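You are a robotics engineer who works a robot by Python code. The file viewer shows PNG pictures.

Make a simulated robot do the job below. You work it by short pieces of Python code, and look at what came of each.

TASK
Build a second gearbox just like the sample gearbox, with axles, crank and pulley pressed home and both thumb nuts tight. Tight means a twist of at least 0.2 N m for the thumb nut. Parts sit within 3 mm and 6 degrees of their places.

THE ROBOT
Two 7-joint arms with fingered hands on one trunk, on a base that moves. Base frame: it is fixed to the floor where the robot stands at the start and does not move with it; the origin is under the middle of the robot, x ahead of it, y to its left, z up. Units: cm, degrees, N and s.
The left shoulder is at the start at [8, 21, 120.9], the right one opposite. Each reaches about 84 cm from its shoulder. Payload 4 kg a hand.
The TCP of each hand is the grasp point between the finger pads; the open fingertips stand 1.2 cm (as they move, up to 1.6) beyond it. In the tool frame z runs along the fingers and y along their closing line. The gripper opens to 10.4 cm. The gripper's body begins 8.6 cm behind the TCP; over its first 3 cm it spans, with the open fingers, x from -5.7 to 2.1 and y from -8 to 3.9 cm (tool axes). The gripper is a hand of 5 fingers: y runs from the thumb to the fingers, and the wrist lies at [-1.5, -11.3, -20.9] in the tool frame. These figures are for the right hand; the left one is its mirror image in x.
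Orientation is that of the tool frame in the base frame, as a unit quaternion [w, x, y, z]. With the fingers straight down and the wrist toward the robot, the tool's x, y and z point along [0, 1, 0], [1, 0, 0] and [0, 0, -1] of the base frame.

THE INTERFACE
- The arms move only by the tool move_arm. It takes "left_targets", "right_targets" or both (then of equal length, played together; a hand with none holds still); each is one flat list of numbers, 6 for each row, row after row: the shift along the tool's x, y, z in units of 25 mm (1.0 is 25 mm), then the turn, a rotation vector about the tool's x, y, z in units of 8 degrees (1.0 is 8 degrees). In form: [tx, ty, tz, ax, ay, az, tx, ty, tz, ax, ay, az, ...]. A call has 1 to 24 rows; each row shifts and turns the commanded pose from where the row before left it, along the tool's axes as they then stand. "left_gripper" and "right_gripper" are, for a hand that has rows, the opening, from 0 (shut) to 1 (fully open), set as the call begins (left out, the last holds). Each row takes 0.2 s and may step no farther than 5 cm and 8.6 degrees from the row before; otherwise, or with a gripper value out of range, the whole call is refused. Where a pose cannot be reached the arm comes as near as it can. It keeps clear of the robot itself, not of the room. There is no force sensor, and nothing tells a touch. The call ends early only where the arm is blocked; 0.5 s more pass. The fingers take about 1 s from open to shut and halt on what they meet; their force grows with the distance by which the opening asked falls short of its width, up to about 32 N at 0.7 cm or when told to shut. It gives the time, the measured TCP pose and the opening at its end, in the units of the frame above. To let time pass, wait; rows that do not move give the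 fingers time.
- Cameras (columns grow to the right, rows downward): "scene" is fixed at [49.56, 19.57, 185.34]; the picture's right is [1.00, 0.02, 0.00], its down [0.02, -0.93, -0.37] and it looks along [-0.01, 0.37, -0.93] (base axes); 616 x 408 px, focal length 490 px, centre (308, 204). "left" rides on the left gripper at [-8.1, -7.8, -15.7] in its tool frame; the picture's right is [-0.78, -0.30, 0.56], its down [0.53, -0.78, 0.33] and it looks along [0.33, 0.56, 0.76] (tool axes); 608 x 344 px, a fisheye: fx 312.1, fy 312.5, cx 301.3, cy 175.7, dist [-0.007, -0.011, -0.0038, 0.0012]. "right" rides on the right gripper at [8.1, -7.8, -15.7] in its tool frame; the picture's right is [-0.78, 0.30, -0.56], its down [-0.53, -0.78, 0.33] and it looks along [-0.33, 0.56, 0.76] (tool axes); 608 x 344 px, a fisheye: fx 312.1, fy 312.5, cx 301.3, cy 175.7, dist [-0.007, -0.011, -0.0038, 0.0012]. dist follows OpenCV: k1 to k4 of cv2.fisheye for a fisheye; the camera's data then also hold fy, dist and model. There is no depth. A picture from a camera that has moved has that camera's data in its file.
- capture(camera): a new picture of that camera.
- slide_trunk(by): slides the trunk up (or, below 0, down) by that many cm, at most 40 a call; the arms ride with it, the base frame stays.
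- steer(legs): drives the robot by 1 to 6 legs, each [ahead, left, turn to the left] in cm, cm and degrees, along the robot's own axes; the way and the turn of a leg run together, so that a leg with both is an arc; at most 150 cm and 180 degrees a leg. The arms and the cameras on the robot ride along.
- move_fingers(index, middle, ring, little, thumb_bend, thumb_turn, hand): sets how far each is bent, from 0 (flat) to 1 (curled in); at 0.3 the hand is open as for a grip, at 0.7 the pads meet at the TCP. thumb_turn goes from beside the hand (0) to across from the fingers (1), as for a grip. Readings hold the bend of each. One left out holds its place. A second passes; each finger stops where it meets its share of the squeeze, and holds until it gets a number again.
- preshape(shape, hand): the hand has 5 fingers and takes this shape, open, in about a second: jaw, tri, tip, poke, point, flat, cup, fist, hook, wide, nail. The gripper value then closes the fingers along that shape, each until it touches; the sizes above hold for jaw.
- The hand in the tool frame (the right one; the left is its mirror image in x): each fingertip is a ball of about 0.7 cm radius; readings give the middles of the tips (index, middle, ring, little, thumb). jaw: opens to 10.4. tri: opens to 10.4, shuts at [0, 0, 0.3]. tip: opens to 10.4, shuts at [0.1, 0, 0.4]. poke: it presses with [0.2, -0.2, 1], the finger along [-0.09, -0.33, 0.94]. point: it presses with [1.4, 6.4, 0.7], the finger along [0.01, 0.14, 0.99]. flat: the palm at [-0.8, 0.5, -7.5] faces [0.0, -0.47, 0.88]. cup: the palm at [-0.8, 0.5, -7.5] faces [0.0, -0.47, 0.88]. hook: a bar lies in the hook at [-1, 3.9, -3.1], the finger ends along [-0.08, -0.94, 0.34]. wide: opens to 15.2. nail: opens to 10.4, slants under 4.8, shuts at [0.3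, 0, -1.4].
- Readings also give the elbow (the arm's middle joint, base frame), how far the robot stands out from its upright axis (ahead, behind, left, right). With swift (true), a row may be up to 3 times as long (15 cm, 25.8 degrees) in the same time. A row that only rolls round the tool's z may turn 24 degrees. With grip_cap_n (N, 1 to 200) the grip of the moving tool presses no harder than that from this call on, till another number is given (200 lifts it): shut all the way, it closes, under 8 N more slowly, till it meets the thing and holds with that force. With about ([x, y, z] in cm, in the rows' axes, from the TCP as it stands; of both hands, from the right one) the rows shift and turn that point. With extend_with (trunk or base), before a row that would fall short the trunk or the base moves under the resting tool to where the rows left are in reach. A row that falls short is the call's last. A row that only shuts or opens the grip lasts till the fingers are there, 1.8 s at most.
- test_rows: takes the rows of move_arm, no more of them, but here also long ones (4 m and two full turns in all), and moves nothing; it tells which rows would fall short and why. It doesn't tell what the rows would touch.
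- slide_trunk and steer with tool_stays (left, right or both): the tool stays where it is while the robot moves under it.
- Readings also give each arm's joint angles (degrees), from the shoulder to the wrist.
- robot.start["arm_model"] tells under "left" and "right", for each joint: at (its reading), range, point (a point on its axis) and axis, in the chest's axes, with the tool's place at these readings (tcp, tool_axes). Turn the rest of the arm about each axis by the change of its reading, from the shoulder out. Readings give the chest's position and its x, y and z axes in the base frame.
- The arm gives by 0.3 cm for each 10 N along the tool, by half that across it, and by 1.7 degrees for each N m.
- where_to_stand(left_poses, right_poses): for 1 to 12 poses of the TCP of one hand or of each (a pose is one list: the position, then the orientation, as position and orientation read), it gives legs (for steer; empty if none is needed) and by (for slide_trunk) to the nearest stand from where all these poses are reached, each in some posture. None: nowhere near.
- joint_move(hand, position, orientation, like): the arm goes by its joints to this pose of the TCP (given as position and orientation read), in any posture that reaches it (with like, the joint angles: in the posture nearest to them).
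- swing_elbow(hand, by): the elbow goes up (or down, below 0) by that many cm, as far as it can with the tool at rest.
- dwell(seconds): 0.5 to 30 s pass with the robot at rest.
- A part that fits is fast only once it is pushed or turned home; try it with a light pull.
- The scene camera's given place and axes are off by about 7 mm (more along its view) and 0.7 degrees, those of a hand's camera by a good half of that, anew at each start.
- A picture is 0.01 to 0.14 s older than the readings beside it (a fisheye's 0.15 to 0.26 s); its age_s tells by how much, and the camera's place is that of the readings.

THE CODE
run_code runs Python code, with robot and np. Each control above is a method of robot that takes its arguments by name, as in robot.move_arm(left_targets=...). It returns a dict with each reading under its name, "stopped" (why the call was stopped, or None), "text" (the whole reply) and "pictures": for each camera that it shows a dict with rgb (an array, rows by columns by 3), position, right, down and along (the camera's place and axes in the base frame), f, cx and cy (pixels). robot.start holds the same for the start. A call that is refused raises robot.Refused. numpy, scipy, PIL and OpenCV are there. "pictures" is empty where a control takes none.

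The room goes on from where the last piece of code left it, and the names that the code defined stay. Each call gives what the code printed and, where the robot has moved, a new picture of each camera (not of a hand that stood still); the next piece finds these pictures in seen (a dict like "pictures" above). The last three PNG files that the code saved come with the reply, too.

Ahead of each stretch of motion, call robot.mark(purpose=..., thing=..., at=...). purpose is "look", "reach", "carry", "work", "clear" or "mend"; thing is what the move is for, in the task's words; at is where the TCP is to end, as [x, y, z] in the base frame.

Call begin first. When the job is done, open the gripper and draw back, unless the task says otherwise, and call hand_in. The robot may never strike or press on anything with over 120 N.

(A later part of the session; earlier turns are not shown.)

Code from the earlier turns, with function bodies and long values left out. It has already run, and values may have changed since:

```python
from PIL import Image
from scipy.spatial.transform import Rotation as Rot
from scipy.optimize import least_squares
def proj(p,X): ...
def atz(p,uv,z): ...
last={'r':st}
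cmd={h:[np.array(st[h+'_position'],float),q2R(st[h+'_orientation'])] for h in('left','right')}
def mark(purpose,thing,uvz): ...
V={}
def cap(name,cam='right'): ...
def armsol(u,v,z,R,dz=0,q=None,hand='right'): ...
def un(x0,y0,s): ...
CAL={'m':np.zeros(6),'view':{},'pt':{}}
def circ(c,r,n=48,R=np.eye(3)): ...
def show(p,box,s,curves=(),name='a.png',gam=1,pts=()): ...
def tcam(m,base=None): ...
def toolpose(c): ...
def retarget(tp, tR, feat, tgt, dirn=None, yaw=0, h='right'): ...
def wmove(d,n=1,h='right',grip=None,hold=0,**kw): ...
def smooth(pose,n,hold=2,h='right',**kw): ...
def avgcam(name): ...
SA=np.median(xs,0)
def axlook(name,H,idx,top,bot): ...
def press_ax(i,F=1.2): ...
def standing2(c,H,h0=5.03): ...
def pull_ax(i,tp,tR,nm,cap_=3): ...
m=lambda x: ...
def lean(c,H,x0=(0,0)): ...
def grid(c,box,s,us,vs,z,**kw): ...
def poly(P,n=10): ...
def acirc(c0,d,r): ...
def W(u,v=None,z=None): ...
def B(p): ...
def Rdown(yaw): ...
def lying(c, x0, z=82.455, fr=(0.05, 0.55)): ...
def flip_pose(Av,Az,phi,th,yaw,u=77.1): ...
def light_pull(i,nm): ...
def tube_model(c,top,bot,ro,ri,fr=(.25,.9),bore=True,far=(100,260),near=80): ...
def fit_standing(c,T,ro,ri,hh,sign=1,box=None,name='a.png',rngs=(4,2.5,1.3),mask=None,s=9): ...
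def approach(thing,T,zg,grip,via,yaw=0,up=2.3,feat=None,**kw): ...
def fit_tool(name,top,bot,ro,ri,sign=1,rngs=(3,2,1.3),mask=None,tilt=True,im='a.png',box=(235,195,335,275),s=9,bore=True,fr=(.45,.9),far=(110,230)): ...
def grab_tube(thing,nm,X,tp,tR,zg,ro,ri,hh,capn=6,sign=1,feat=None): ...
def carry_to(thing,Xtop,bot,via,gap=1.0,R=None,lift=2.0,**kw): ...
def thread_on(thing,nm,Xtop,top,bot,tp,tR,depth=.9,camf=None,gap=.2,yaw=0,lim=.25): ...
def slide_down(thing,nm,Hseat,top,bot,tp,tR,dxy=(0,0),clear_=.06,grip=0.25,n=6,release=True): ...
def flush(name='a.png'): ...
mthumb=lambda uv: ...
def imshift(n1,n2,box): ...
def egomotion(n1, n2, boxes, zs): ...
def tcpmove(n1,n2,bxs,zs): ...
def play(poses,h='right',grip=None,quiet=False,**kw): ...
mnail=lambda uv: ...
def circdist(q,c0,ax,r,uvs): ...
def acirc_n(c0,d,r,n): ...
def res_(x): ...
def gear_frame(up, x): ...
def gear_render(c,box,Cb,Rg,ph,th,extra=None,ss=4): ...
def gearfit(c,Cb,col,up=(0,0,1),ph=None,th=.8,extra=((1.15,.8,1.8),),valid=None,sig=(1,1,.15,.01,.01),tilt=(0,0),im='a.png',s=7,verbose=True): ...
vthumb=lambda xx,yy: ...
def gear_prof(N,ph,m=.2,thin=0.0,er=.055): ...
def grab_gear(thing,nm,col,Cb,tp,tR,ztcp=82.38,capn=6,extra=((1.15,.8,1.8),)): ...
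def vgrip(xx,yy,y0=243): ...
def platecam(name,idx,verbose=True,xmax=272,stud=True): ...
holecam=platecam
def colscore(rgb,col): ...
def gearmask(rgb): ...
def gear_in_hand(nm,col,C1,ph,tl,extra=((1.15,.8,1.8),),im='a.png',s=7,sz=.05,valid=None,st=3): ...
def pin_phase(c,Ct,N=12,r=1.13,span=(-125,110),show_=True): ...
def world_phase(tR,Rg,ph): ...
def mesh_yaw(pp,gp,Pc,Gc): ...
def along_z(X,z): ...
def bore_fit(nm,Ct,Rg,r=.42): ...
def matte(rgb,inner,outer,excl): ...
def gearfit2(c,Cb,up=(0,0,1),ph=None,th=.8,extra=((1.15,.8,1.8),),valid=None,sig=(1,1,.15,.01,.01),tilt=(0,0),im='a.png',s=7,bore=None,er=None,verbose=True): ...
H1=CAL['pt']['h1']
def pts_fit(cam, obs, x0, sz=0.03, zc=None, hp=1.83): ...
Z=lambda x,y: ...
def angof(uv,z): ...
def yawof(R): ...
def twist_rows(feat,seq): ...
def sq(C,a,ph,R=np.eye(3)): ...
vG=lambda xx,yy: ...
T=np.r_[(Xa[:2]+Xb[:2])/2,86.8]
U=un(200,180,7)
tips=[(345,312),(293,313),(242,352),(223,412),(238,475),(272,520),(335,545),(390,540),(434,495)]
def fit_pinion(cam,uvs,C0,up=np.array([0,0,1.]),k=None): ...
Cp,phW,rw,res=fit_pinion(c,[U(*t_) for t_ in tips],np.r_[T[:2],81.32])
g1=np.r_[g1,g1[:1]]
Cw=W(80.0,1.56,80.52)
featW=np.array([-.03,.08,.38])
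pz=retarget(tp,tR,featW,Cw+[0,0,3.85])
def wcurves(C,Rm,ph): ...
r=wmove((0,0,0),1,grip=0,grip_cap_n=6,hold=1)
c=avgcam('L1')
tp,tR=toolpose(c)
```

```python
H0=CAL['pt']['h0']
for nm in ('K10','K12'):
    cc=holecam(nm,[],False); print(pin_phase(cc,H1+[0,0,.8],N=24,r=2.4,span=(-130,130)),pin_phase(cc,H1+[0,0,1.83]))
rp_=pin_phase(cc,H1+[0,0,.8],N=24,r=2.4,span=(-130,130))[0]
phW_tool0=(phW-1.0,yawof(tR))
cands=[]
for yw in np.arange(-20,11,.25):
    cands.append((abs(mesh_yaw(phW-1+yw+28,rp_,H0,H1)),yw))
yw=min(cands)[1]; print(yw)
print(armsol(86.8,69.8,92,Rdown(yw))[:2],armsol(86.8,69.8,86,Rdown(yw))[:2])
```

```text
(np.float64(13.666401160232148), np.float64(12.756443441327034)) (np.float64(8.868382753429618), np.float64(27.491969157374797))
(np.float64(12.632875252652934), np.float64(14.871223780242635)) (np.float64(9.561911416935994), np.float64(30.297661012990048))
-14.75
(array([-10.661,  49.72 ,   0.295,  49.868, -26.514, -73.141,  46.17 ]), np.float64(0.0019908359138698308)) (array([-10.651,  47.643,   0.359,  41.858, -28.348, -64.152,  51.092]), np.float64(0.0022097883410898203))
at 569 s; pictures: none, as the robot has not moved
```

```python
rp_=1.5
yw=min((abs(mesh_yaw(phW-1+y_+28,rp_,H0,H1)),y_) for y_ in np.arange(-30,0,.25))[1]; print(yw)
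for P in ((86.6,70,93.8),(86,60,94),(84,40,94),(80.5,8,91)): print(armsol(*P,Rdown(yw))[:2])
botW=np.array([-.05,.05,4.35])
carry_to('white pinion',H0+[0,0,5.2],botW,[(80.8,9,90.5,-27),(84.5,42,94,-24),(86.2,64,94,yw)],gap=.75,R=Rdown(yw),lift=2.2)
cap('L2'); c=holecam('L2',[],True); tp,tR=toolpose(c)
Cw=tp+tR@botW
show(c,(225,195,345,285),9,wcurves(Cw,np.eye(3),phW-1+yw+28)+[circ(H0+[0,0,5.08],.39)],name='a.png',gam=1.0); print(B(Cw-H0-[0,0,5.2]))
```

```text
-22.5
(array([-12.025,  52.84 ,  -0.259,  47.905, -29.725, -78.572,  54.156]), np.float64(0.0019982916867200356))
(array([ -2.78 ,  42.962,   1.365,  65.49 , -25.838, -80.603,  41.169]), np.float64(0.0019242068634625288))
(array([ 18.722,  34.246,   7.01 ,  80.052, -13.9  , -78.136,  14.393]), np.float64(0.0016687627514861427))
(array([ 54.137,  52.419,  19.561,  45.366,   1.851, -62.797, -29.607]), np.float64(0.0010507175678500296))
t=575.9 right uvz [86.951 69.886 92.3  ] err [ 0.333 -0.188  0.203] rot err [ 0.061  0.15  -0.472] gap 0.67 stopped None
[0.78, 0.46, 0.31] [-0.04, -1.29, 0.3]
platecam L2 [ 0.107  0.019 -0.126 -0.022  0.055 -0.033] med 0.18 n 43
[ 0.001 -0.007  1.097]
at 576 s; pictures: scene, right, a.png
```

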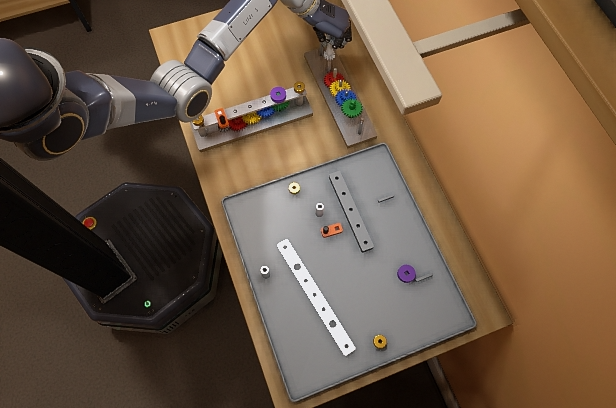

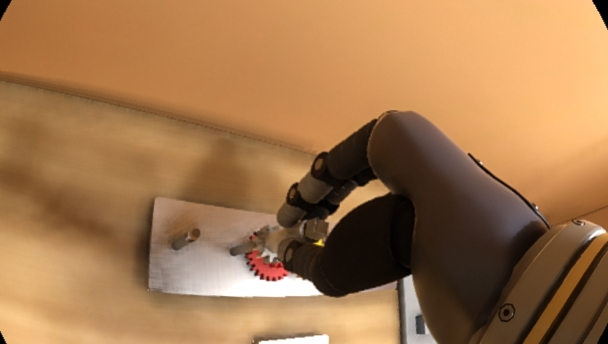

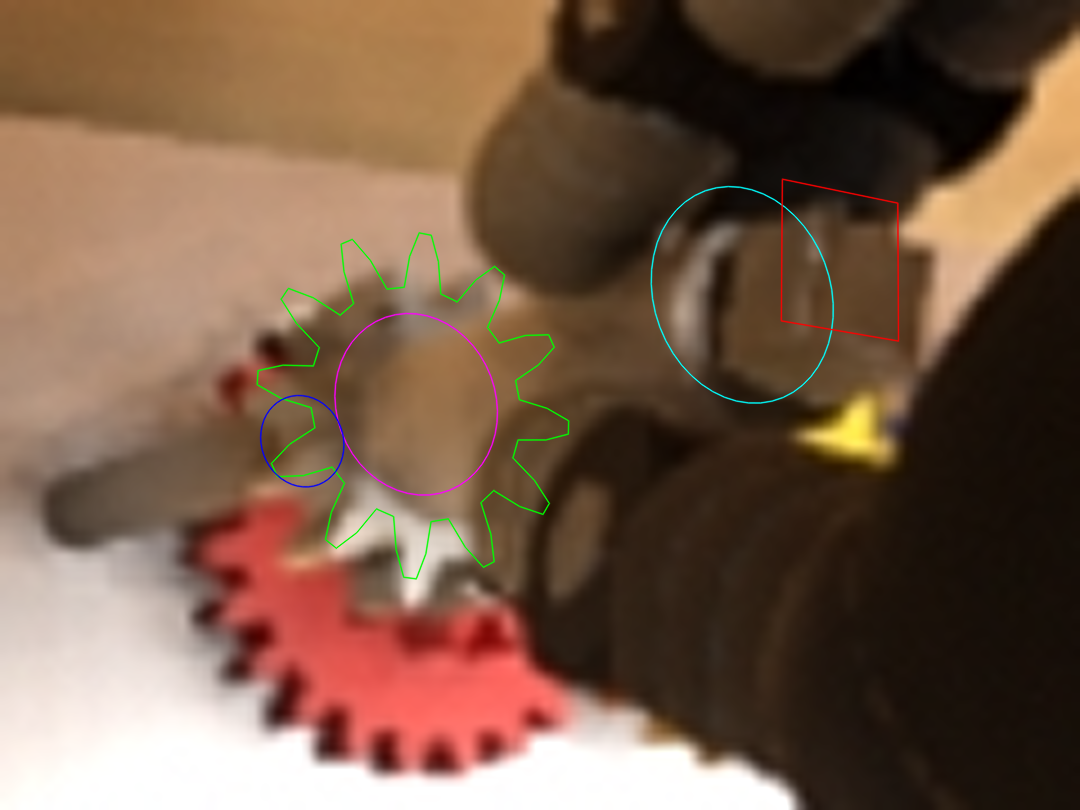

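```python
def enh(name,box,s,lo=None,hi=None,curves=(),cam=None):
    q=dict(cam or tcam(CAL['m'],V[name])); a=q['rgb'].astype(float); x0,y0,x1,y1=box
    sub=a[y0:y1,x0:x1]; lo=np.percentile(sub,2) if lo is None else lo; hi=np.percentile(sub,85) if hi is None else hi
    q['rgb']=np.clip((a-lo)/(hi-lo)*255,0,255).astype(np.uint8); return show(q,box,s,curves,name=None)
bw=(242,208,336,270)
Image.fromarray(np.vstack([enh('L1',bw,12,60,235),enh('L2',bw,12,20,170)])).save('a.png')
```

```text
at 576 s; pictures: a.png
```

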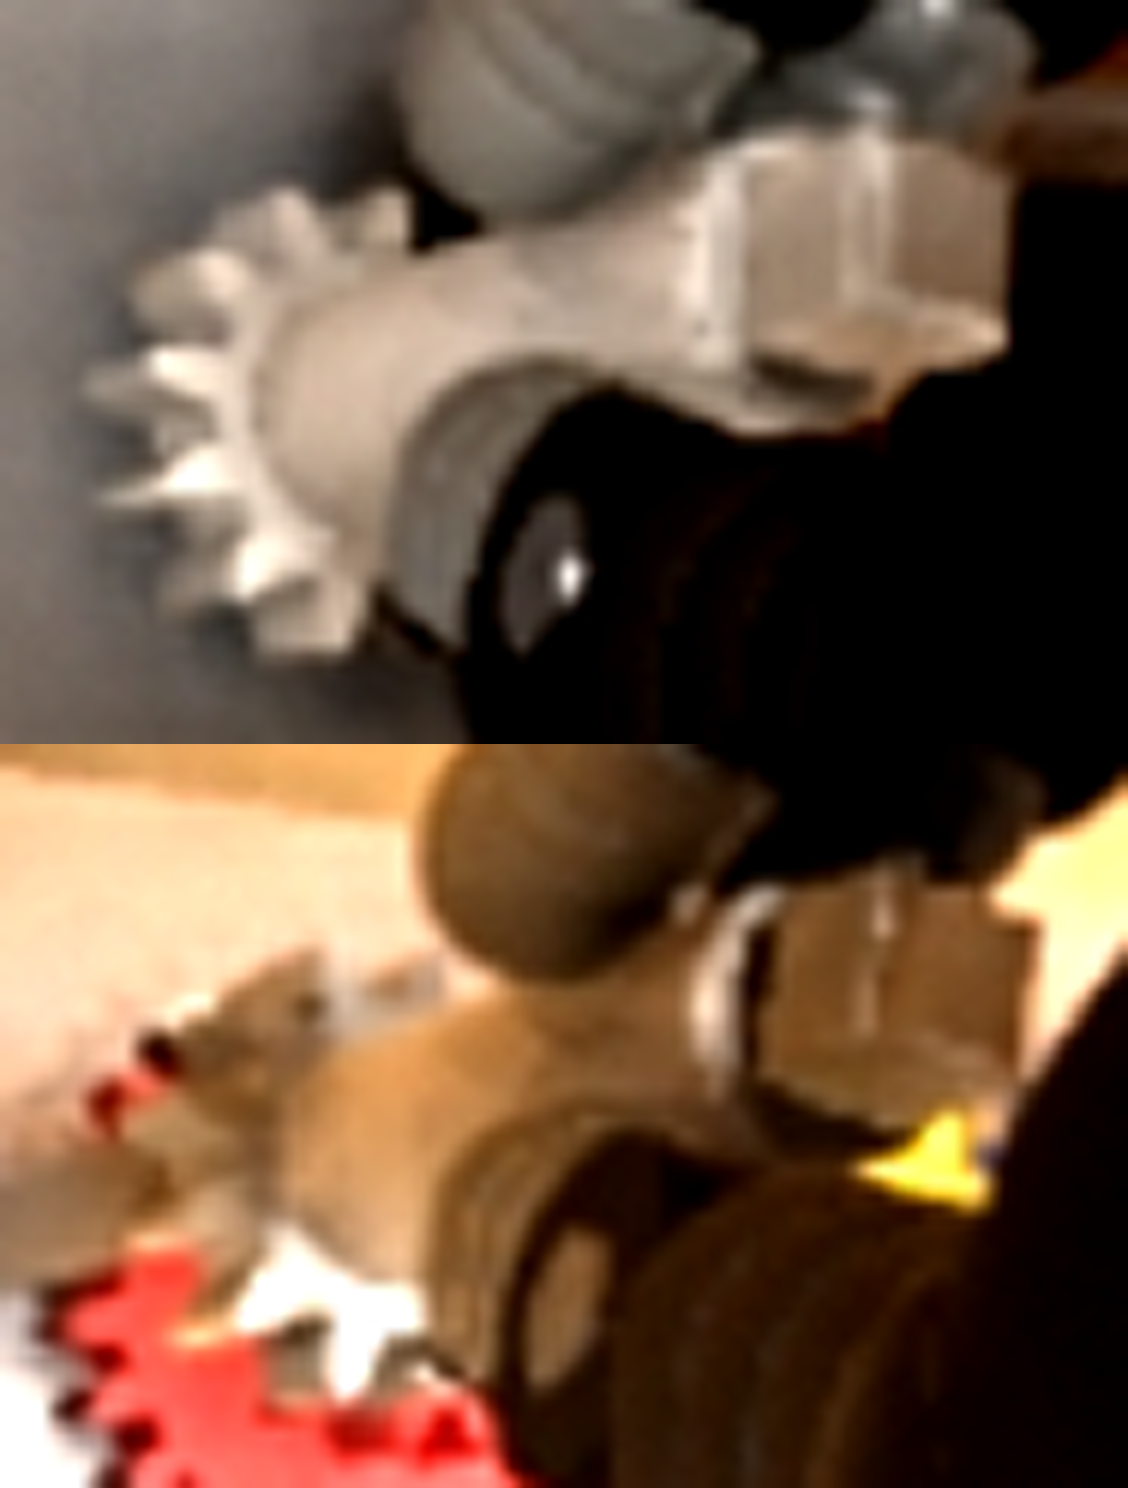

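```python
def wfit(name,obs,C0,ph0,sz=.03,st=10):
    q=tcam(CAL['m'],V[name]); R0=np.diag([1.,-1,-1])
    def RM(x): return Rot.from_rotvec(np.radians([x[3],x[4],0])).as_matrix()@R0
    def mdl(x):
        P=[]
        for uv,k,i in obs:
            a=np.radians(x[5]+30*i)
            if k=='T': p=[1.39*np.cos(a),1.39*np.sin(a),.8]
            elif k=='B': p=[1.39*np.cos(a),1.39*np.sin(a),0]
            elif k=='S': p=[.63*np.cos(a+np.pi/4),.63*np.sin(a+np.pi/4),x[6]]
            P.append(x[:3]+RM(x)@p)
        return np.array(P)
    U=np.array([o[0] for o in obs],float); w=np.array([1.5 if o[1]=='S' else 1 for o in obs])
    s=least_squares(lambda x:np.r_[((proj(q,mdl(x))-U)*w[:,None]).ravel()/.5,(x[2]-C0[2])/sz,(x[6]-6.3)/.02,x[3:5]/st],np.r_[C0,0,0,ph0,6.3],loss='soft_l1')
    print(name,s.x,'\n',(proj(q,mdl(s.x))-U).T.round(1)); return s.x[:3],RM(s.x),s.x[5]
U=un(242,208,12)
q=tcam(CAL['m'],V['L1']); R0=np.diag([1.,-1,-1])
for ph0 in range(0,360,30): print(ph0,((proj(q,botW+R0@[1.39*np.cos(np.radians(ph0)),1.39*np.sin(np.radians(ph0)),.8])[0]-[242,208]+.5)*12).round(), ((proj(q,botW+R0@[.63*np.cos(np.radians(ph0+45)),.63*np.sin(np.radians(ph0+45)),6.3])[0]-[242,208]+.5)*12).round())
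```

```text
0 [156. 268.] [816. 225.]
30 [139. 389.] [853. 284.]
60 [181. 509.] [907. 317.]
90 [270. 592.] [962. 314.]
120 [380. 617.] [1005.  278.]
150 [479. 578.] [1023.  219.]
180 [542. 489.] [1013.  152.]
210 [554. 374.] [977.  94.]
240 [514. 262.] [926.  61.]
270 [431. 181.] [870.  61.]
300 [327. 151.] [826.  95.]
330 [226. 182.] [806. 155.]
at 576 s; pictures: none, as the robot has not moved
```

```python
o1=[(U(*p_),'T',i-3) for i,p_ in enumerate([(395,185),(285,188),(200,255),(150,358),(165,482),(240,590),(345,650)])]+[(U(*p_),'B',i-1) for i,p_ in enumerate([(130,280),(85,390),(100,498),(160,610),(260,655)])]+[(U(1005,345),'S',3),(U(845,305),'S',0),(U(1010,160),'S',6)]
Cw1,Rw1,pw1=wfit('L1',o1,botW,16)
o2=[(U(440,221),'T',-3),(U(325,211),'T',-2),(U(243,574),'T',2),(U(348,651),'T',3),(U(175,296),'B',-1),(U(125,386),'B',0),(U(125,501),'B',1),(U(172,594),'B',2),(U(275,651),'B',3),(U(1022,351),'S',3),(U(1037,181),'S',6),(U(870,311),'S',0)]
Cw2,Rw2,pw2=wfit('L2',o2,botW,12)
def wc2(C,Rm,ph):
    g1=gear_prof(12,ph,er=0.02); g1=np.r_[g1,g1[:1]]
    return wcurves(C,Rm,ph)+[C+g1@Rm.T]
Image.fromarray(np.vstack([enh('L1',bw,12,60,235,wc2(Cw1,Rw1,pw1)),enh('L2',bw,12,20,170,wc2(Cw2,Rw2,pw2))])).save('a.png')
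print(B(tp+tR@Cw2-H0-[0,0,5.2]),B(tR@Rw2[:,2]))
```

```text
L1 [-0.179 -0.093  4.345 -0.174  0.206 15.502  6.299] 
 [[-0.5 -0.2 -0.5 -0.1 -0.2 -0.6 -0.8  0.4  0.5  0.3  0.9  1.  -0.3  0.2  0.1]
 [ 0.3  0.2 -0.2  0.2  0.3  0.1 -0.4 -0.3 -0.7  0.4 -0.4  0.2 -0.1 -0.1  0.3]]
L2 [-0.389 -0.109  4.361  0.47  -0.254  9.798  6.298] 
 [[-0.6  0.1  0.1 -0.4 -0.1 -0.3 -0.   0.9  0.4 -0.2  0.5 -0.1]
 [-0.6 -0.6  1.4  0.4 -1.2 -0.5 -0.1  1.1  1.6  0.4  0.  -1.1]]
[-0.277 -0.257  1.087] [0.012 0.001 1.   ]
at 576 s; pictures: a.png
```

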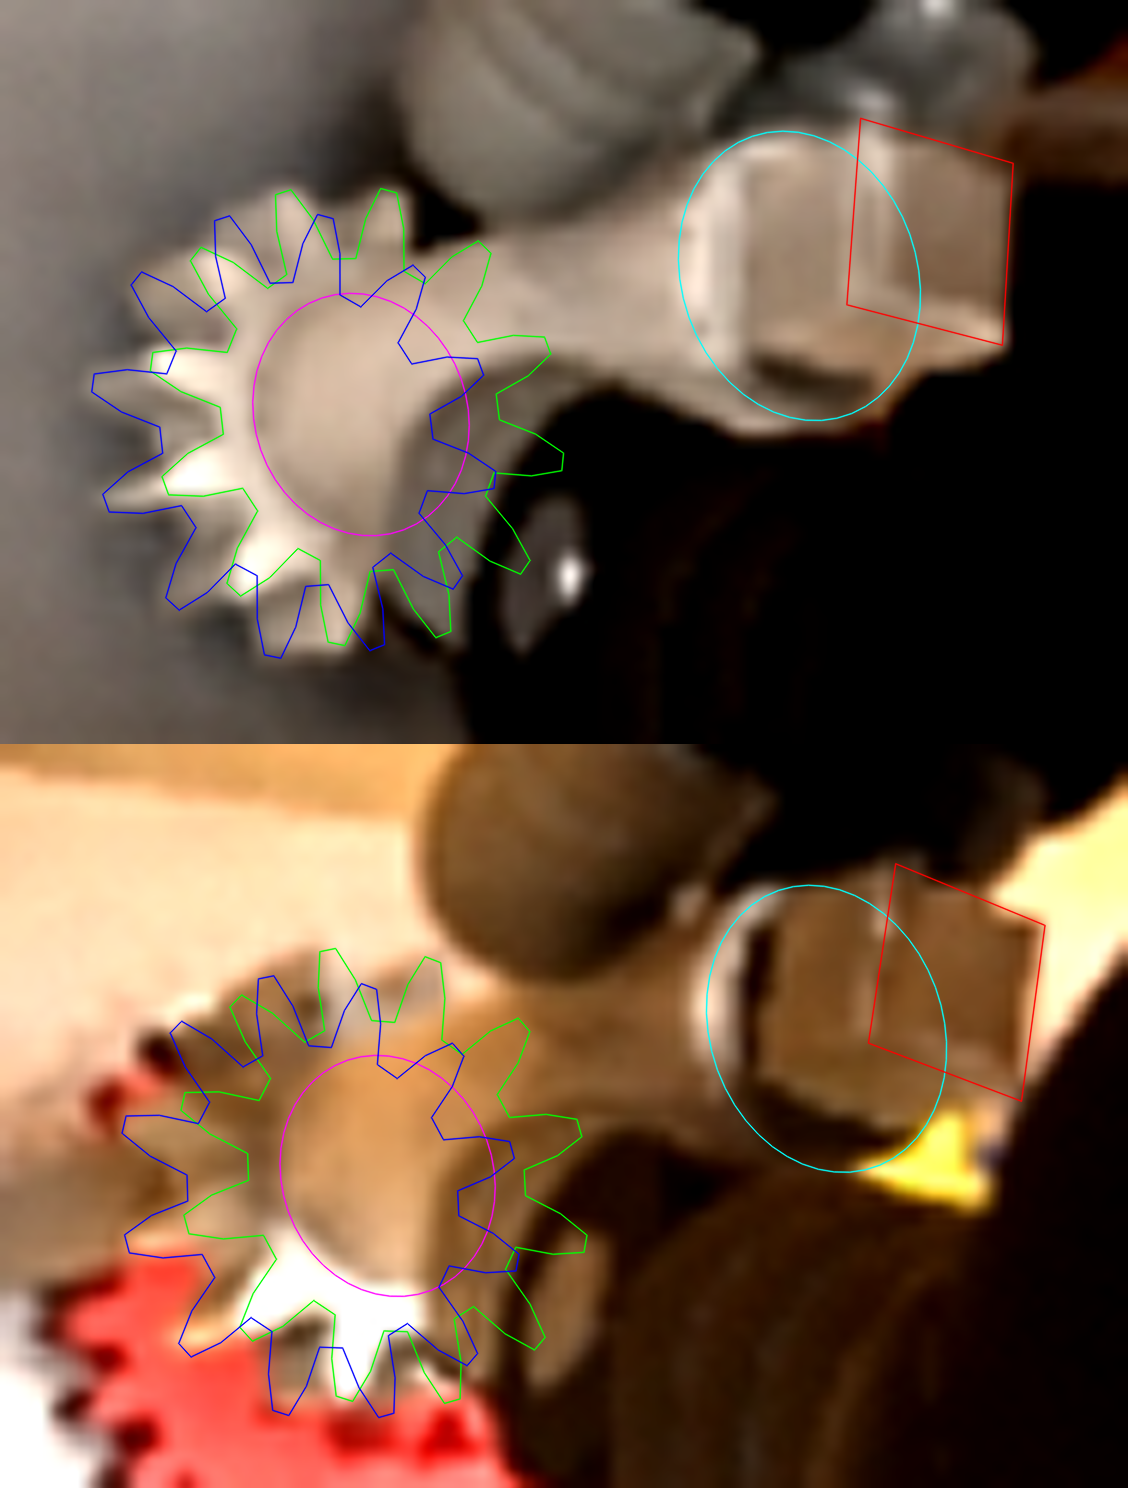

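```python
print(last['r']['right_fingertips'])
botW=Cw2.copy(); axW=-Rw2[:,2]
print([pin_phase(c,H1+[0,0,.8],N=24,r=2.4,span=s_) for s_ in ((20,100),(-100,-20))])
rp_=1.5; my=2*mesh_yaw(world_phase(tR,Rw2,pw2),rp_,H0,H1); print(my)
pz=retarget(tp,tR,botW,H0+[0,0,5.2+.15],axW,my); mark('carry','white pinion',B(pz[0])); r=smooth(pz,4,hold=2); print(r['right_fingertips'])
cap('L3'); c=holecam('L3',[],True); tp,tR=toolpose(c); print(B(tp+tR@botW-H0-[0,0,5.2]),B(tR@axW))
Image.fromarray(enh('L3',bw,12,20,170,wc2(Cw2,Rw2,pw2))).save('a.png')
g2=gear_prof(24,rp_,er=0.0); g2=np.r_[g2,g2[:1]]
show(c,(140,185,340,305),6,[circ(SA,.39),circ(CAL['pt']['studA'],.39),circ(H0,.397),circ(H0+[0,0,5.08],.397),H1+[0,0,.8]+g2],name='b.png',gam=.8)
```

```text
[[0.78, 0.46, 0.31], [-0.96, 1.05, 0.41], [-2.47, -0.36, -6.5], [-3.61, -0.57, -7.03], [-0.04, -1.29, 0.3]]
[(np.float64(0.8335800266626321), np.float64(65.1833591591597)), (np.float64(0.7653591778301562), np.float64(12.665607954363795))]
10.083553131428062
t=577.2 right uvz [86.798 70.067 91.35 ] err [ 0.014 -0.292  0.186] rot err [ 0.255 -0.377 -0.338] gap 0.61 stopped None
[[0.78, 0.46, 0.31], [-0.96, 1.05, 0.41], [-2.47, -0.36, -6.5], [-3.61, -0.57, -7.03], [-0.04, -1.29, 0.3]]
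platecam L3 [-0.033 -0.018 -0.037  0.008 -0.049  0.02 ] med 0.14 n 42
[-0.091 -0.013 -0.029] [ 0.009  0.006 -1.   ]
at 577 s; pictures: scene, right, a.png, b.png
```

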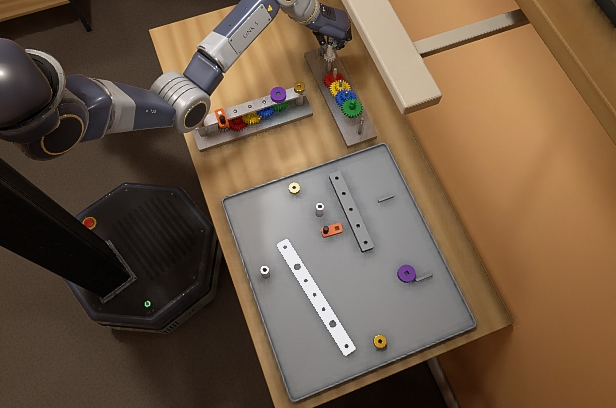

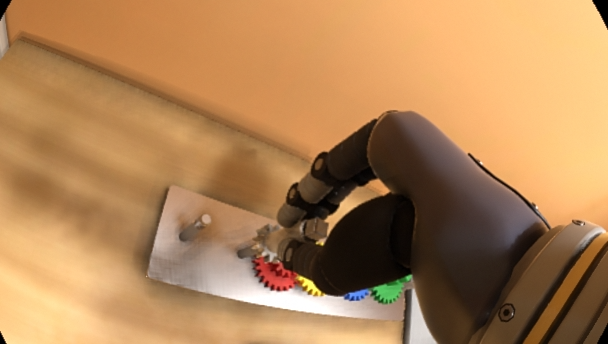

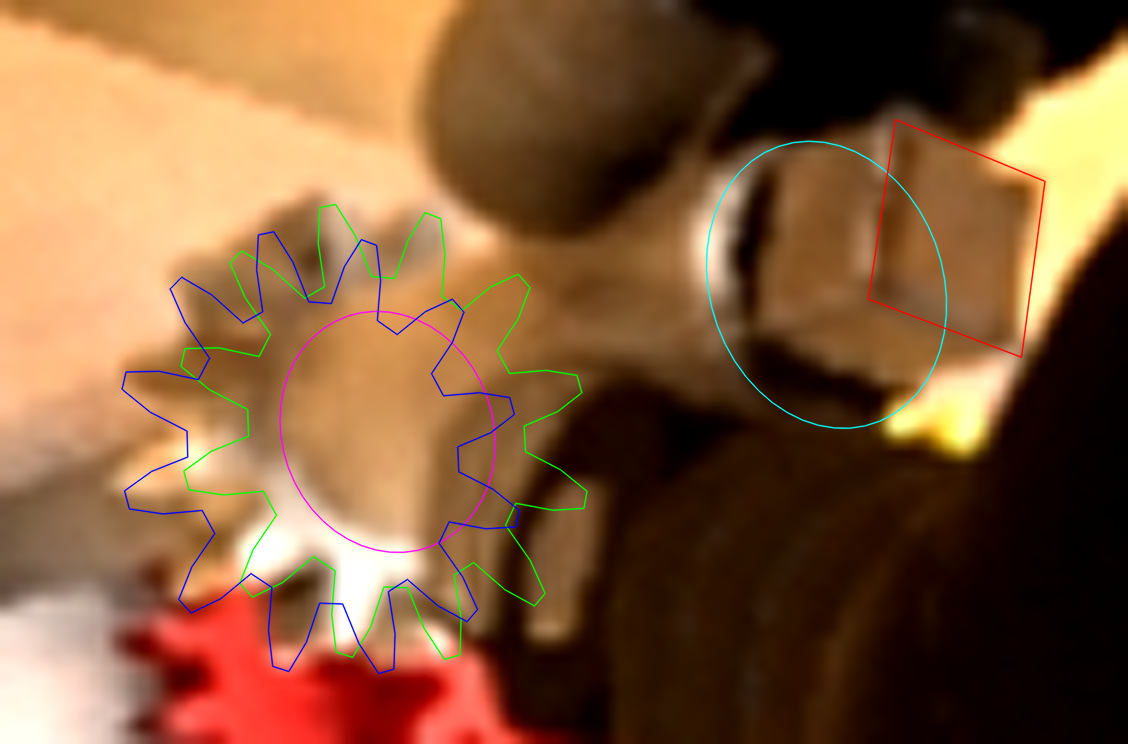

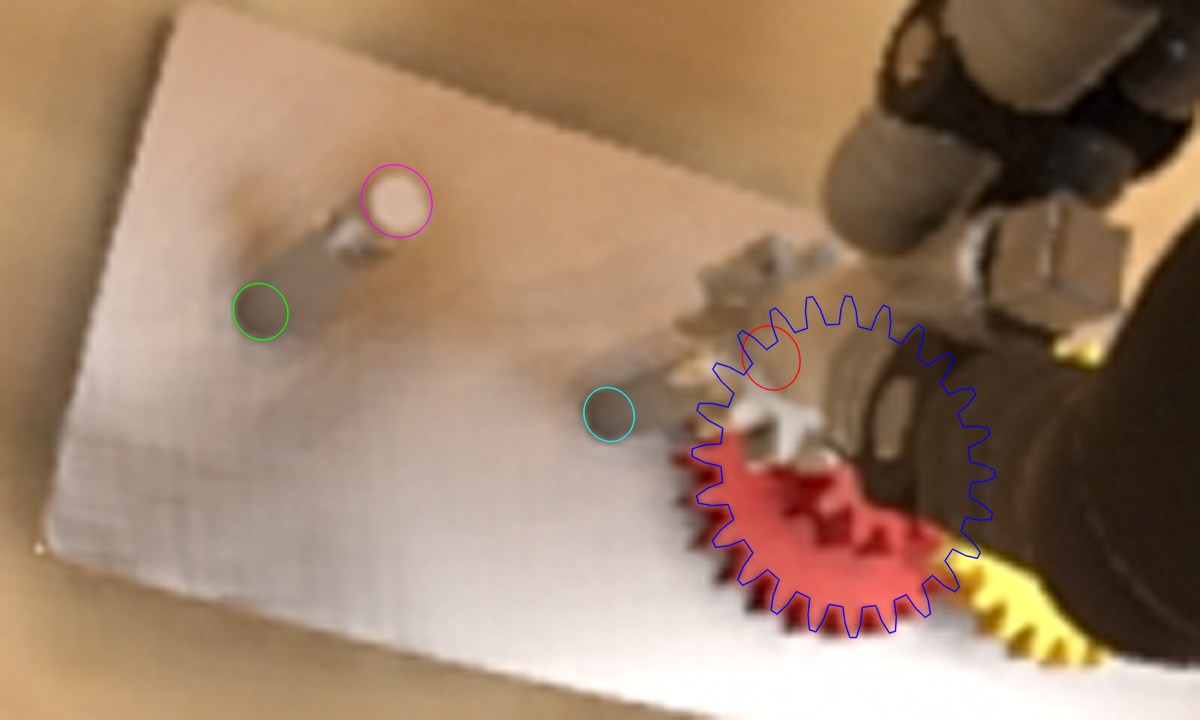

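```python
botW=Cw2+[.02,.05,0]; off=tp+tR@botW-H0-[0,0,5.2]; print(B(off))
p0,R0=cmd['right']; dd=np.r_[-off[:2]*.9,0]; dz=.5
mark('carry','white pinion',B(p0+dd-[0,0,dz]))
r=play([(p0+dd*a-[0,0,dz*b],R0) for a,b in ((.7,0.05),(1,.3),(1,.7),(1,1),(1,1),(1,1))]); print(r['right_fingertips'])
cap('L4'); c=holecam('L4',[],True); tp,tR=toolpose(c); print('in',B(tp+tR@botW-(H0+[0,0,5.2])))
Image.fromarray(enh('L4',bw,12,20,170,wc2(Cw2,Rw2,pw2))).save('a.png'); print(imshift('L3','L4',(298,216,330,240)),imshift('L3','L4',(258,240,280,262)))
```

```text
[-0.038 -0.004 -0.028]
t=578.7 right uvz [86.94  70.258 90.87 ] err [ 0.122 -0.106  0.206] rot err [ 0.255 -0.377 -0.338] gap 0.78 stopped None
[[0.79, 0.62, 0.3], [-0.9, 1.06, 0.38], [-2.47, -0.36, -6.5], [-3.61, -0.57, -7.03], [0.0, -1.29, 0.2]]
platecam L4 [ 0.027  0.052  0.017 -0.049  0.032 -0.03 ] med 0.09 n 40
in [ 0.002 -0.003 -0.479]
[-0.098 -0.568] [-0.137 -0.071]
at 579 s; pictures: scene, right, a.png
```

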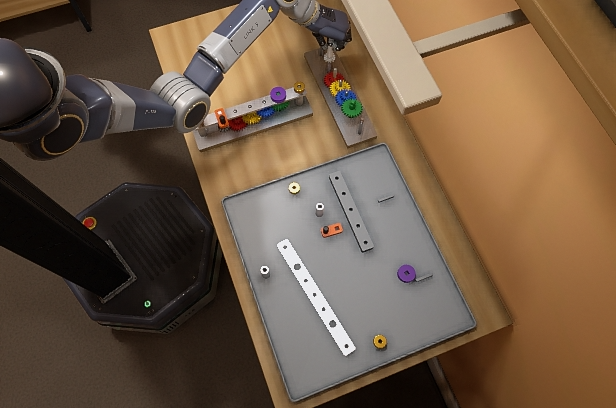

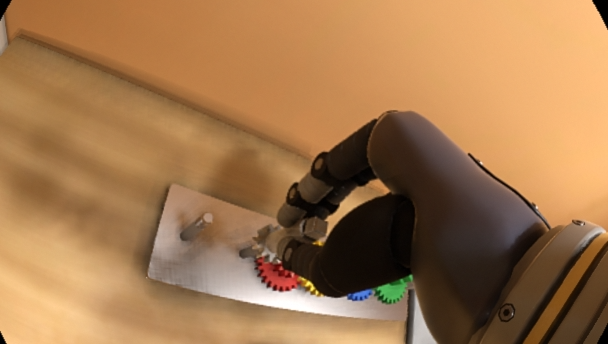

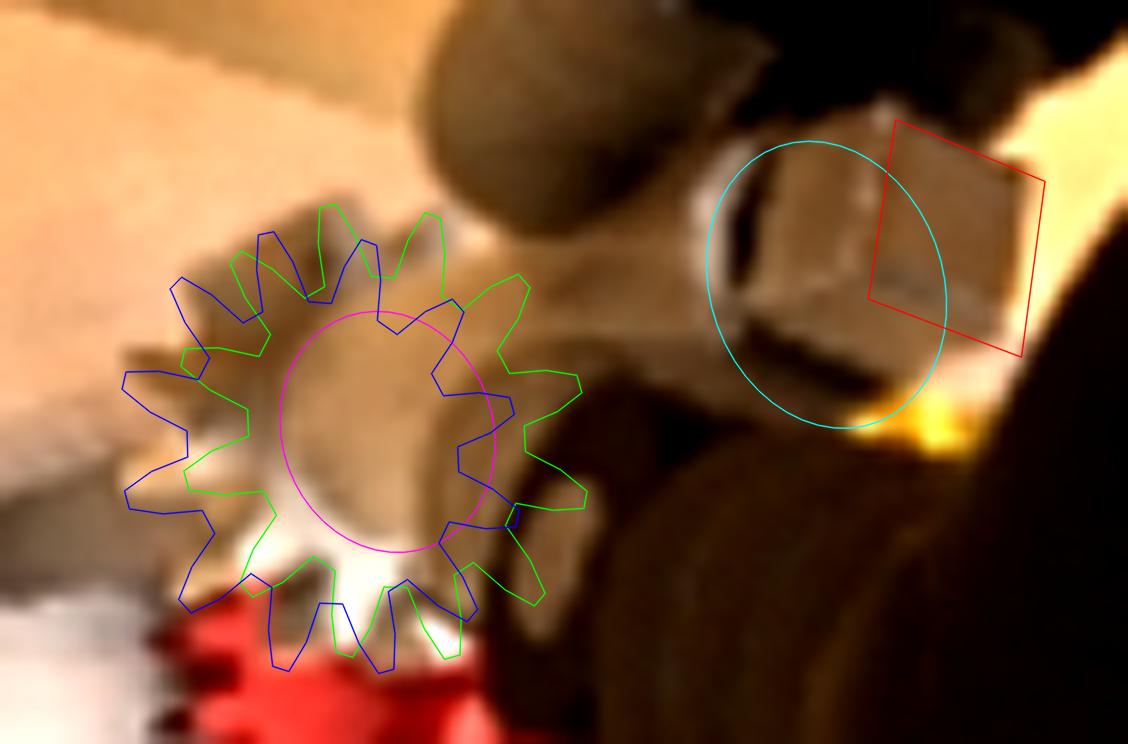

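```python
slide_down('white pinion','L5',H0+[0,0,1.05],botW-6.3*axW,botW,tp,tR,dxy=(0,0),clear_=0,n=7,release=False); wmove((0,0,0),1,quiet=True)
cap('L5'); c=holecam('L5',[],True); tp,tR=toolpose(c); print('in',B(tp+tR@botW-H0),B(tR@axW))
zb=(tp+tR@botW-H0)[2]
pw=pin_phase(c,H0+[0,0,zb+.8],span=(-90,90)); pr=pin_phase(c,H1+[0,0,.8],N=24,r=2.4,span=(20,100)); print(pw,pr,world_phase(tR,Rw2,pw2)%30,2*mesh_yaw(pw[0],pr[0],H0,H1))
g1=gear_prof(12,pw[0],er=0.0); g1=np.r_[g1,g1[:1]]; g2=gear_prof(24,pr[0],er=0.0); g2=np.r_[g2,g2[:1]]
Image.fromarray(np.hstack([show(c,(240,215,310,295),10,cv__,name=None,gam=.8) for cv__ in ([H0+[0,0,zb+.8]+g1,H1+[0,0,.8]+g2],[])])).save('a.png')
```

```text
t=580.6 right uvz [87.105 70.159 87.19 ] err [ 0.287 -0.205  0.196] rot err [ 0.303 -0.222 -0.337] gap 0.8 stopped None
[0.79, 0.62, 0.3] [0.0, -1.29, 0.2]
platecam L5 [ 0.003  0.101 -0.021 -0.089 -0.003 -0.014] med 0.08 n 36
in [ 0.057 -0.004  0.979] [ 0.006  0.004 -1.   ]
(np.float64(20.220151564355497), np.float64(20.6374271132726)) (np.float64(0.9010470626912856), np.float64(53.74551409252561)) 19.0426927479415 -0.14023761154413705
at 581 s; pictures: scene, right, a.png
```

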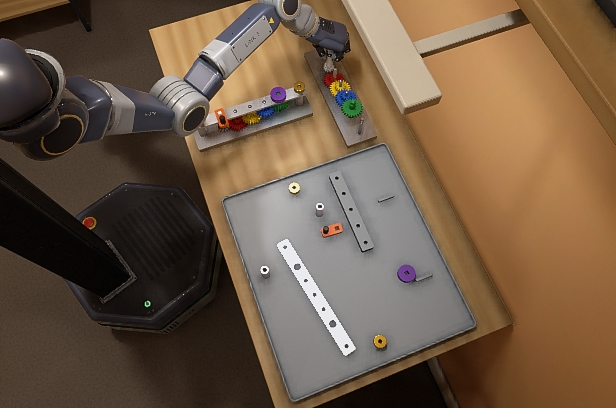

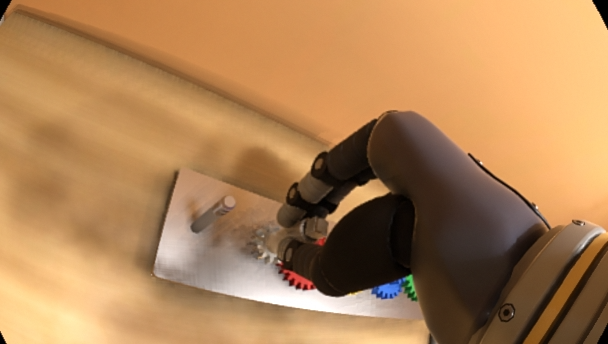

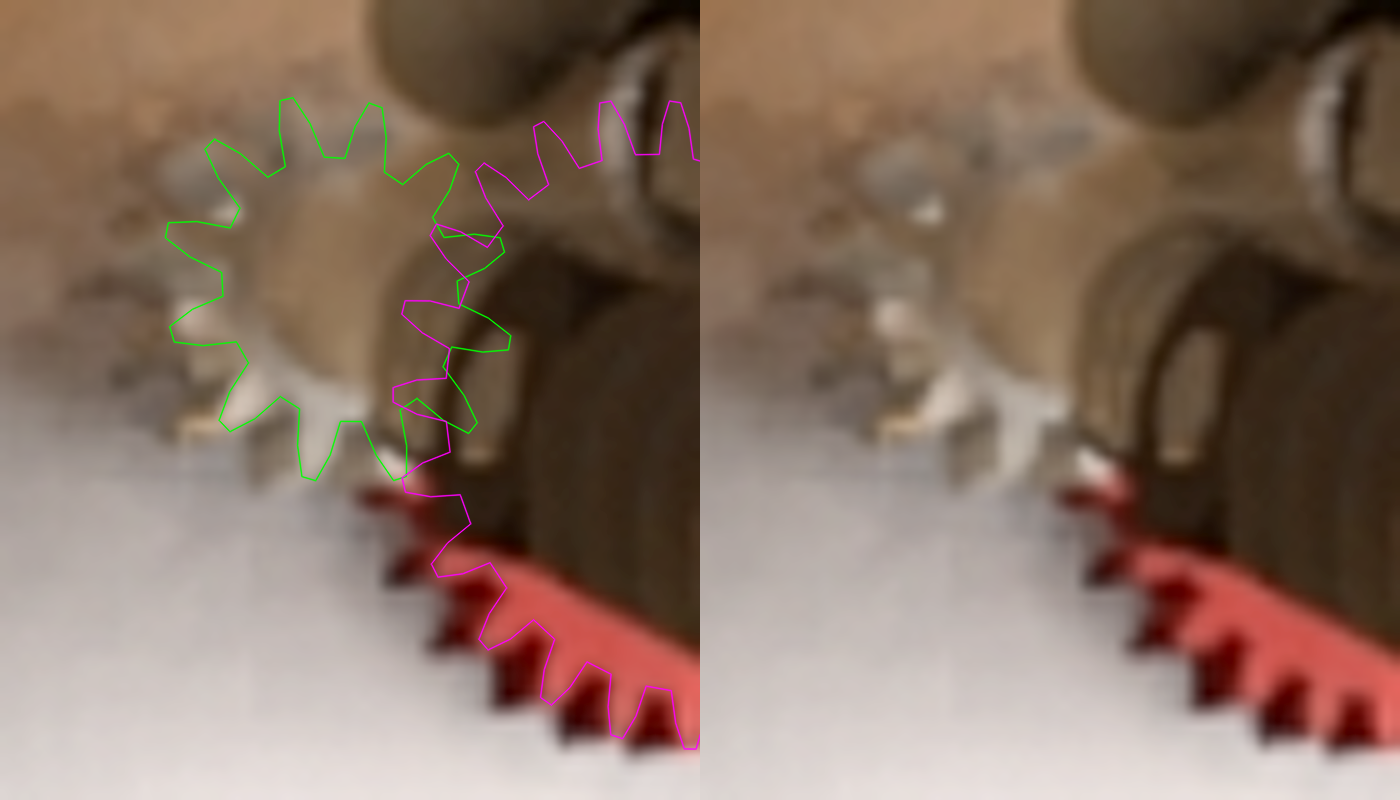

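```python
ps=twist_rows(botW,[(.8,-.03,0,-.08),(1.5,-.05,0,-.3),(1.5,-.05,0,-.52),(1.5,-.05,0,-.55),(1.5,-.05,0,-.55)])
mark('carry','white pinion',B(ps[-1][0])); r=play(ps)
cap('L6'); c=holecam('L6',[],True); tp,tR=toolpose(c); print('in',B(tp+tR@botW-H0),B(tR@axW))
print(imshift('L5','L6',(298,216,330,240)),imshift('L5','L6',(258,240,280,262)))
Image.fromarray(np.hstack([show(CAL['C'][n_],(240,205,335,295),7,[],name=None,gam=.8) for n_ in ('L5','L6')])).save('a.png')
```

```text
t=582.1 right uvz [86.924 70.059 86.84 ] err [ 0.165 -0.306  0.396] rot err [ 0.097 -0.33  -0.533] gap 0.62 stopped None
platecam L6 [ 0.     0.012 -0.024 -0.015 -0.004  0.   ] med 0.07 n 36
in [ 0.021 -0.004  0.653] [ 0.009  0.003 -1.   ]
[0.702 0.038] [ 0.397 -0.834]
at 582 s; pictures: scene, a.png
```

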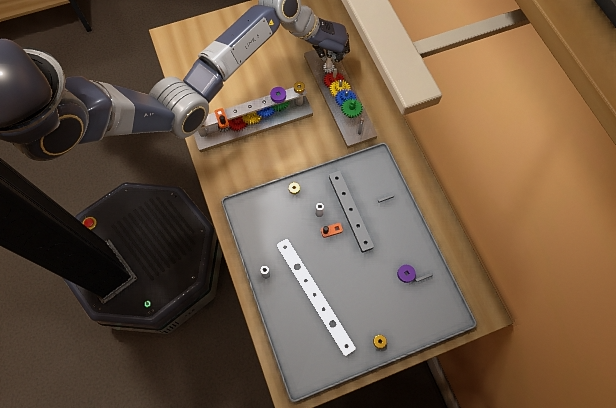

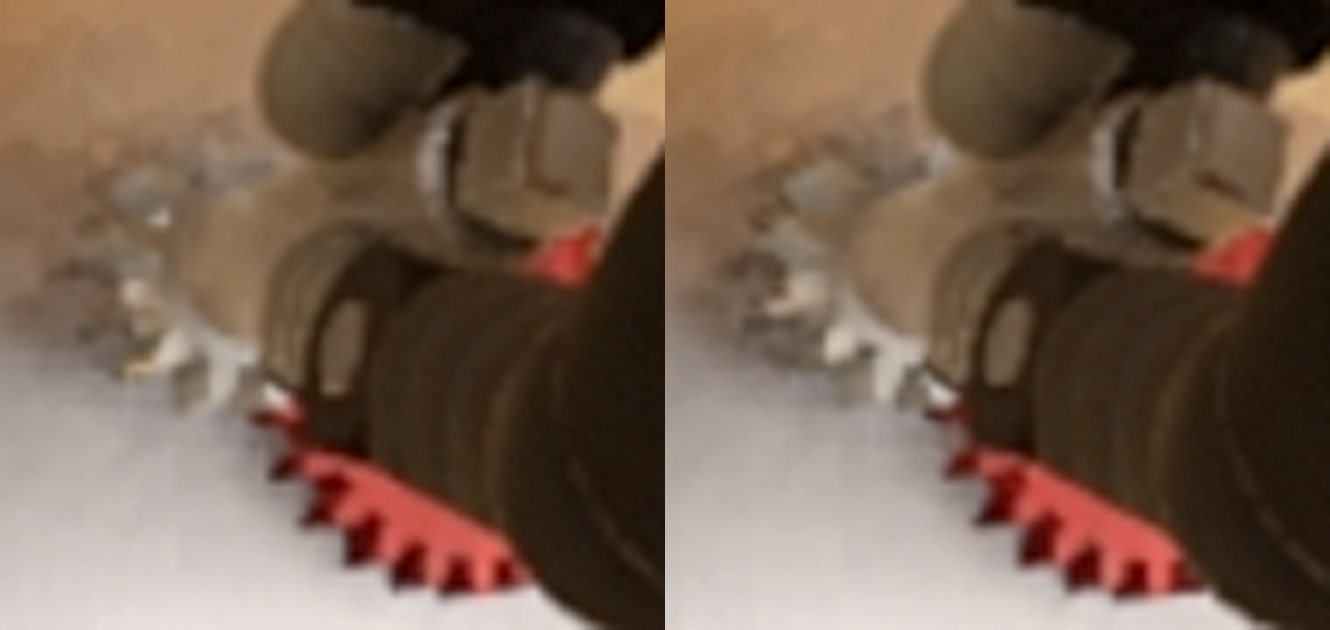

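```python
bz=(244,212,330,300)
def tipsplot(cam,C,r_,N,ph): 
    a=np.radians(ph+360/N*np.arange(N)); return [(np.array([C+[.75*r_*np.cos(t),.75*r_*np.sin(t),0],C+[r_*np.cos(t),r_*np.sin(t),0]]),0 if N==12 else 2) for t in a]
Image.fromarray(enh('L6',bz,12,50,215,[],cam=c)).save('a.png')
Image.fromarray(enh('L6',bz,12,50,215,tipsplot(c,H0+[0,0,1.6],1.4,12,20)+tipsplot(c,H1+[0,0,.8],2.6,24,.9)+[(circ(H0+[0,0,1.6],.72),1),(sq(H0+[0,0,7.1],.9,20),3),(sq(H0+[0,0,7.1],.9,50),4),(sq(H0+[0,0,7.1],.9,80),5)],cam=c)).save('b.png')
```

```text
at 582 s; pictures: a.png, b.png
```

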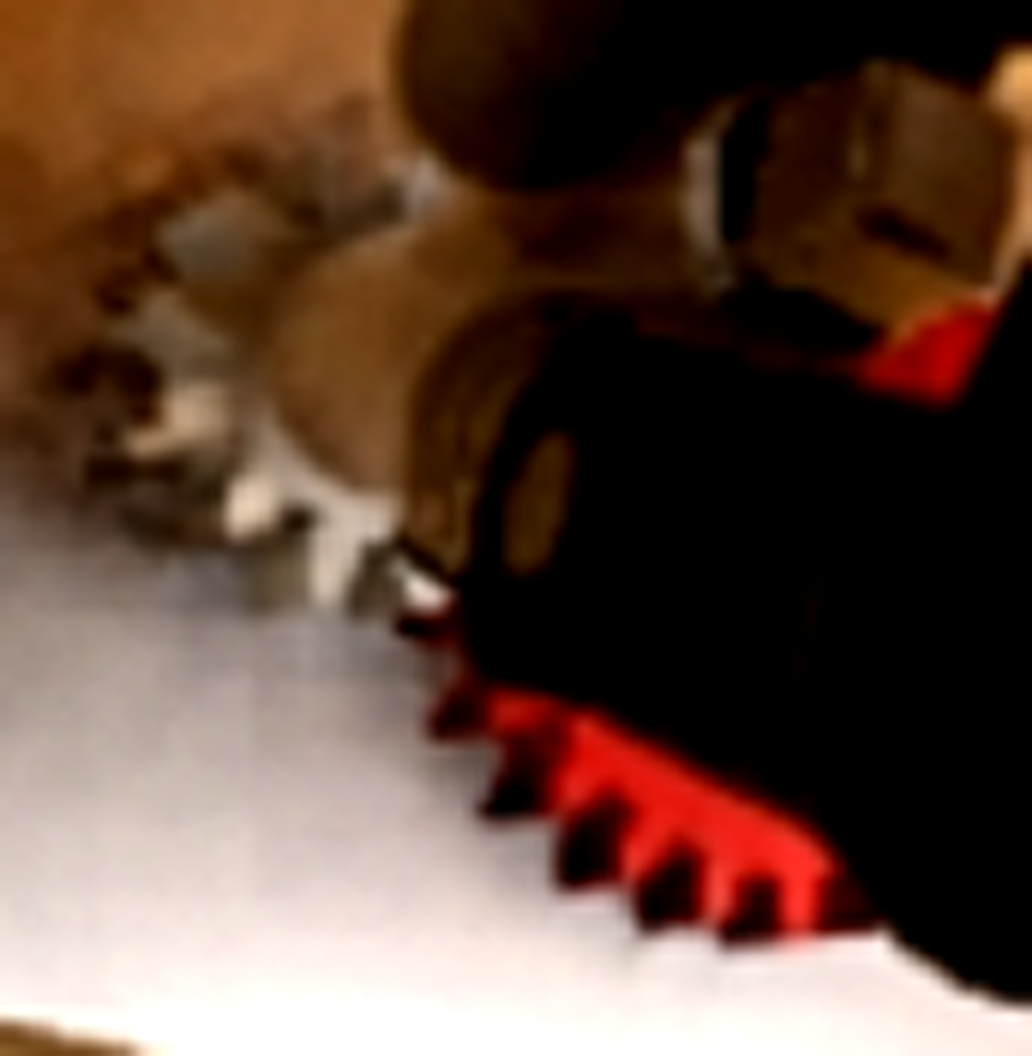

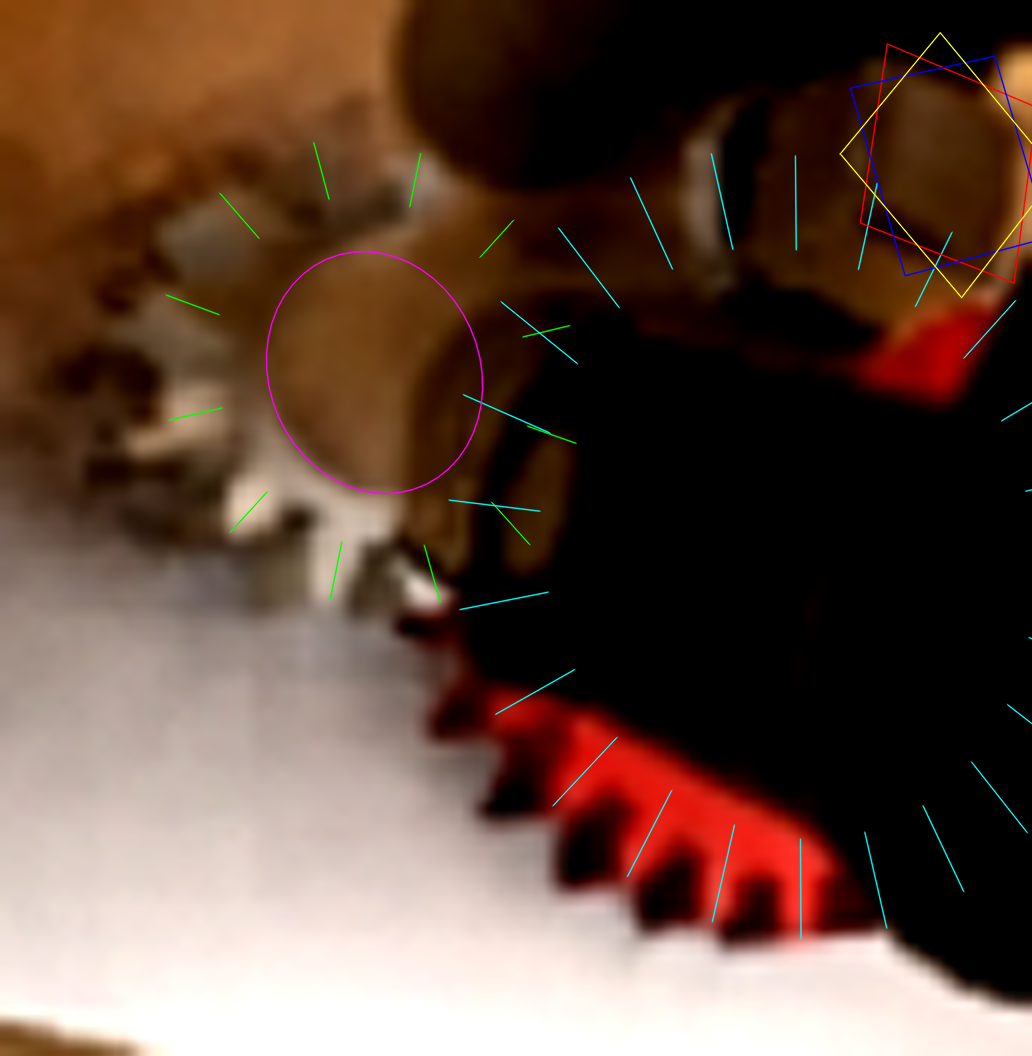

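```python
ps=twist_rows(botW,[(0,0,0,.25),(.6,0,0,.55),(1.8,0,0,.6),(2.4,0,0,.6),(2.4,0,0,.6),(2.4,0,0,.6)])
mark('work','white pinion',B(ps[-1][0])); r=play(ps)
cap('L7'); c=holecam('L7',[],True); tp,tR=toolpose(c); print('in',B(tp+tR@botW-H0),B(tR@axW)); zb=(tp+tR@botW-H0)[2]+.1
print(imshift('L6','L7',(298,216,330,240)),imshift('L6','L7',(258,240,280,262)),yawof(tR)-yawof(toolpose(CAL['C']['L6'])[1]))
Image.fromarray(enh('L7',bz,12,50,215,tipsplot(c,H0+[0,0,zb+.8],1.4,12,20.3)+tipsplot(c,H1+[0,0,.8],2.6,24,.9)+[(circ(H0+[0,0,zb+.8],.72),1)],cam=c)).save('b.png')
```

```text
t=583.4 right uvz [86.826 70.11  87.2  ] err [ 0.081 -0.259  0.156] rot err [0.371 0.092 0.005] gap 0.57 stopped None
platecam L7 [-0.009 -0.047 -0.018  0.033 -0.005  0.038] med 0.07 n 36
in [0.017 0.013 1.051] [ 0.002  0.008 -1.   ]
[-0.744  0.55 ] [-0.457  0.259] 2.857569276132958
at 583 s; pictures: scene, right, b.png
```

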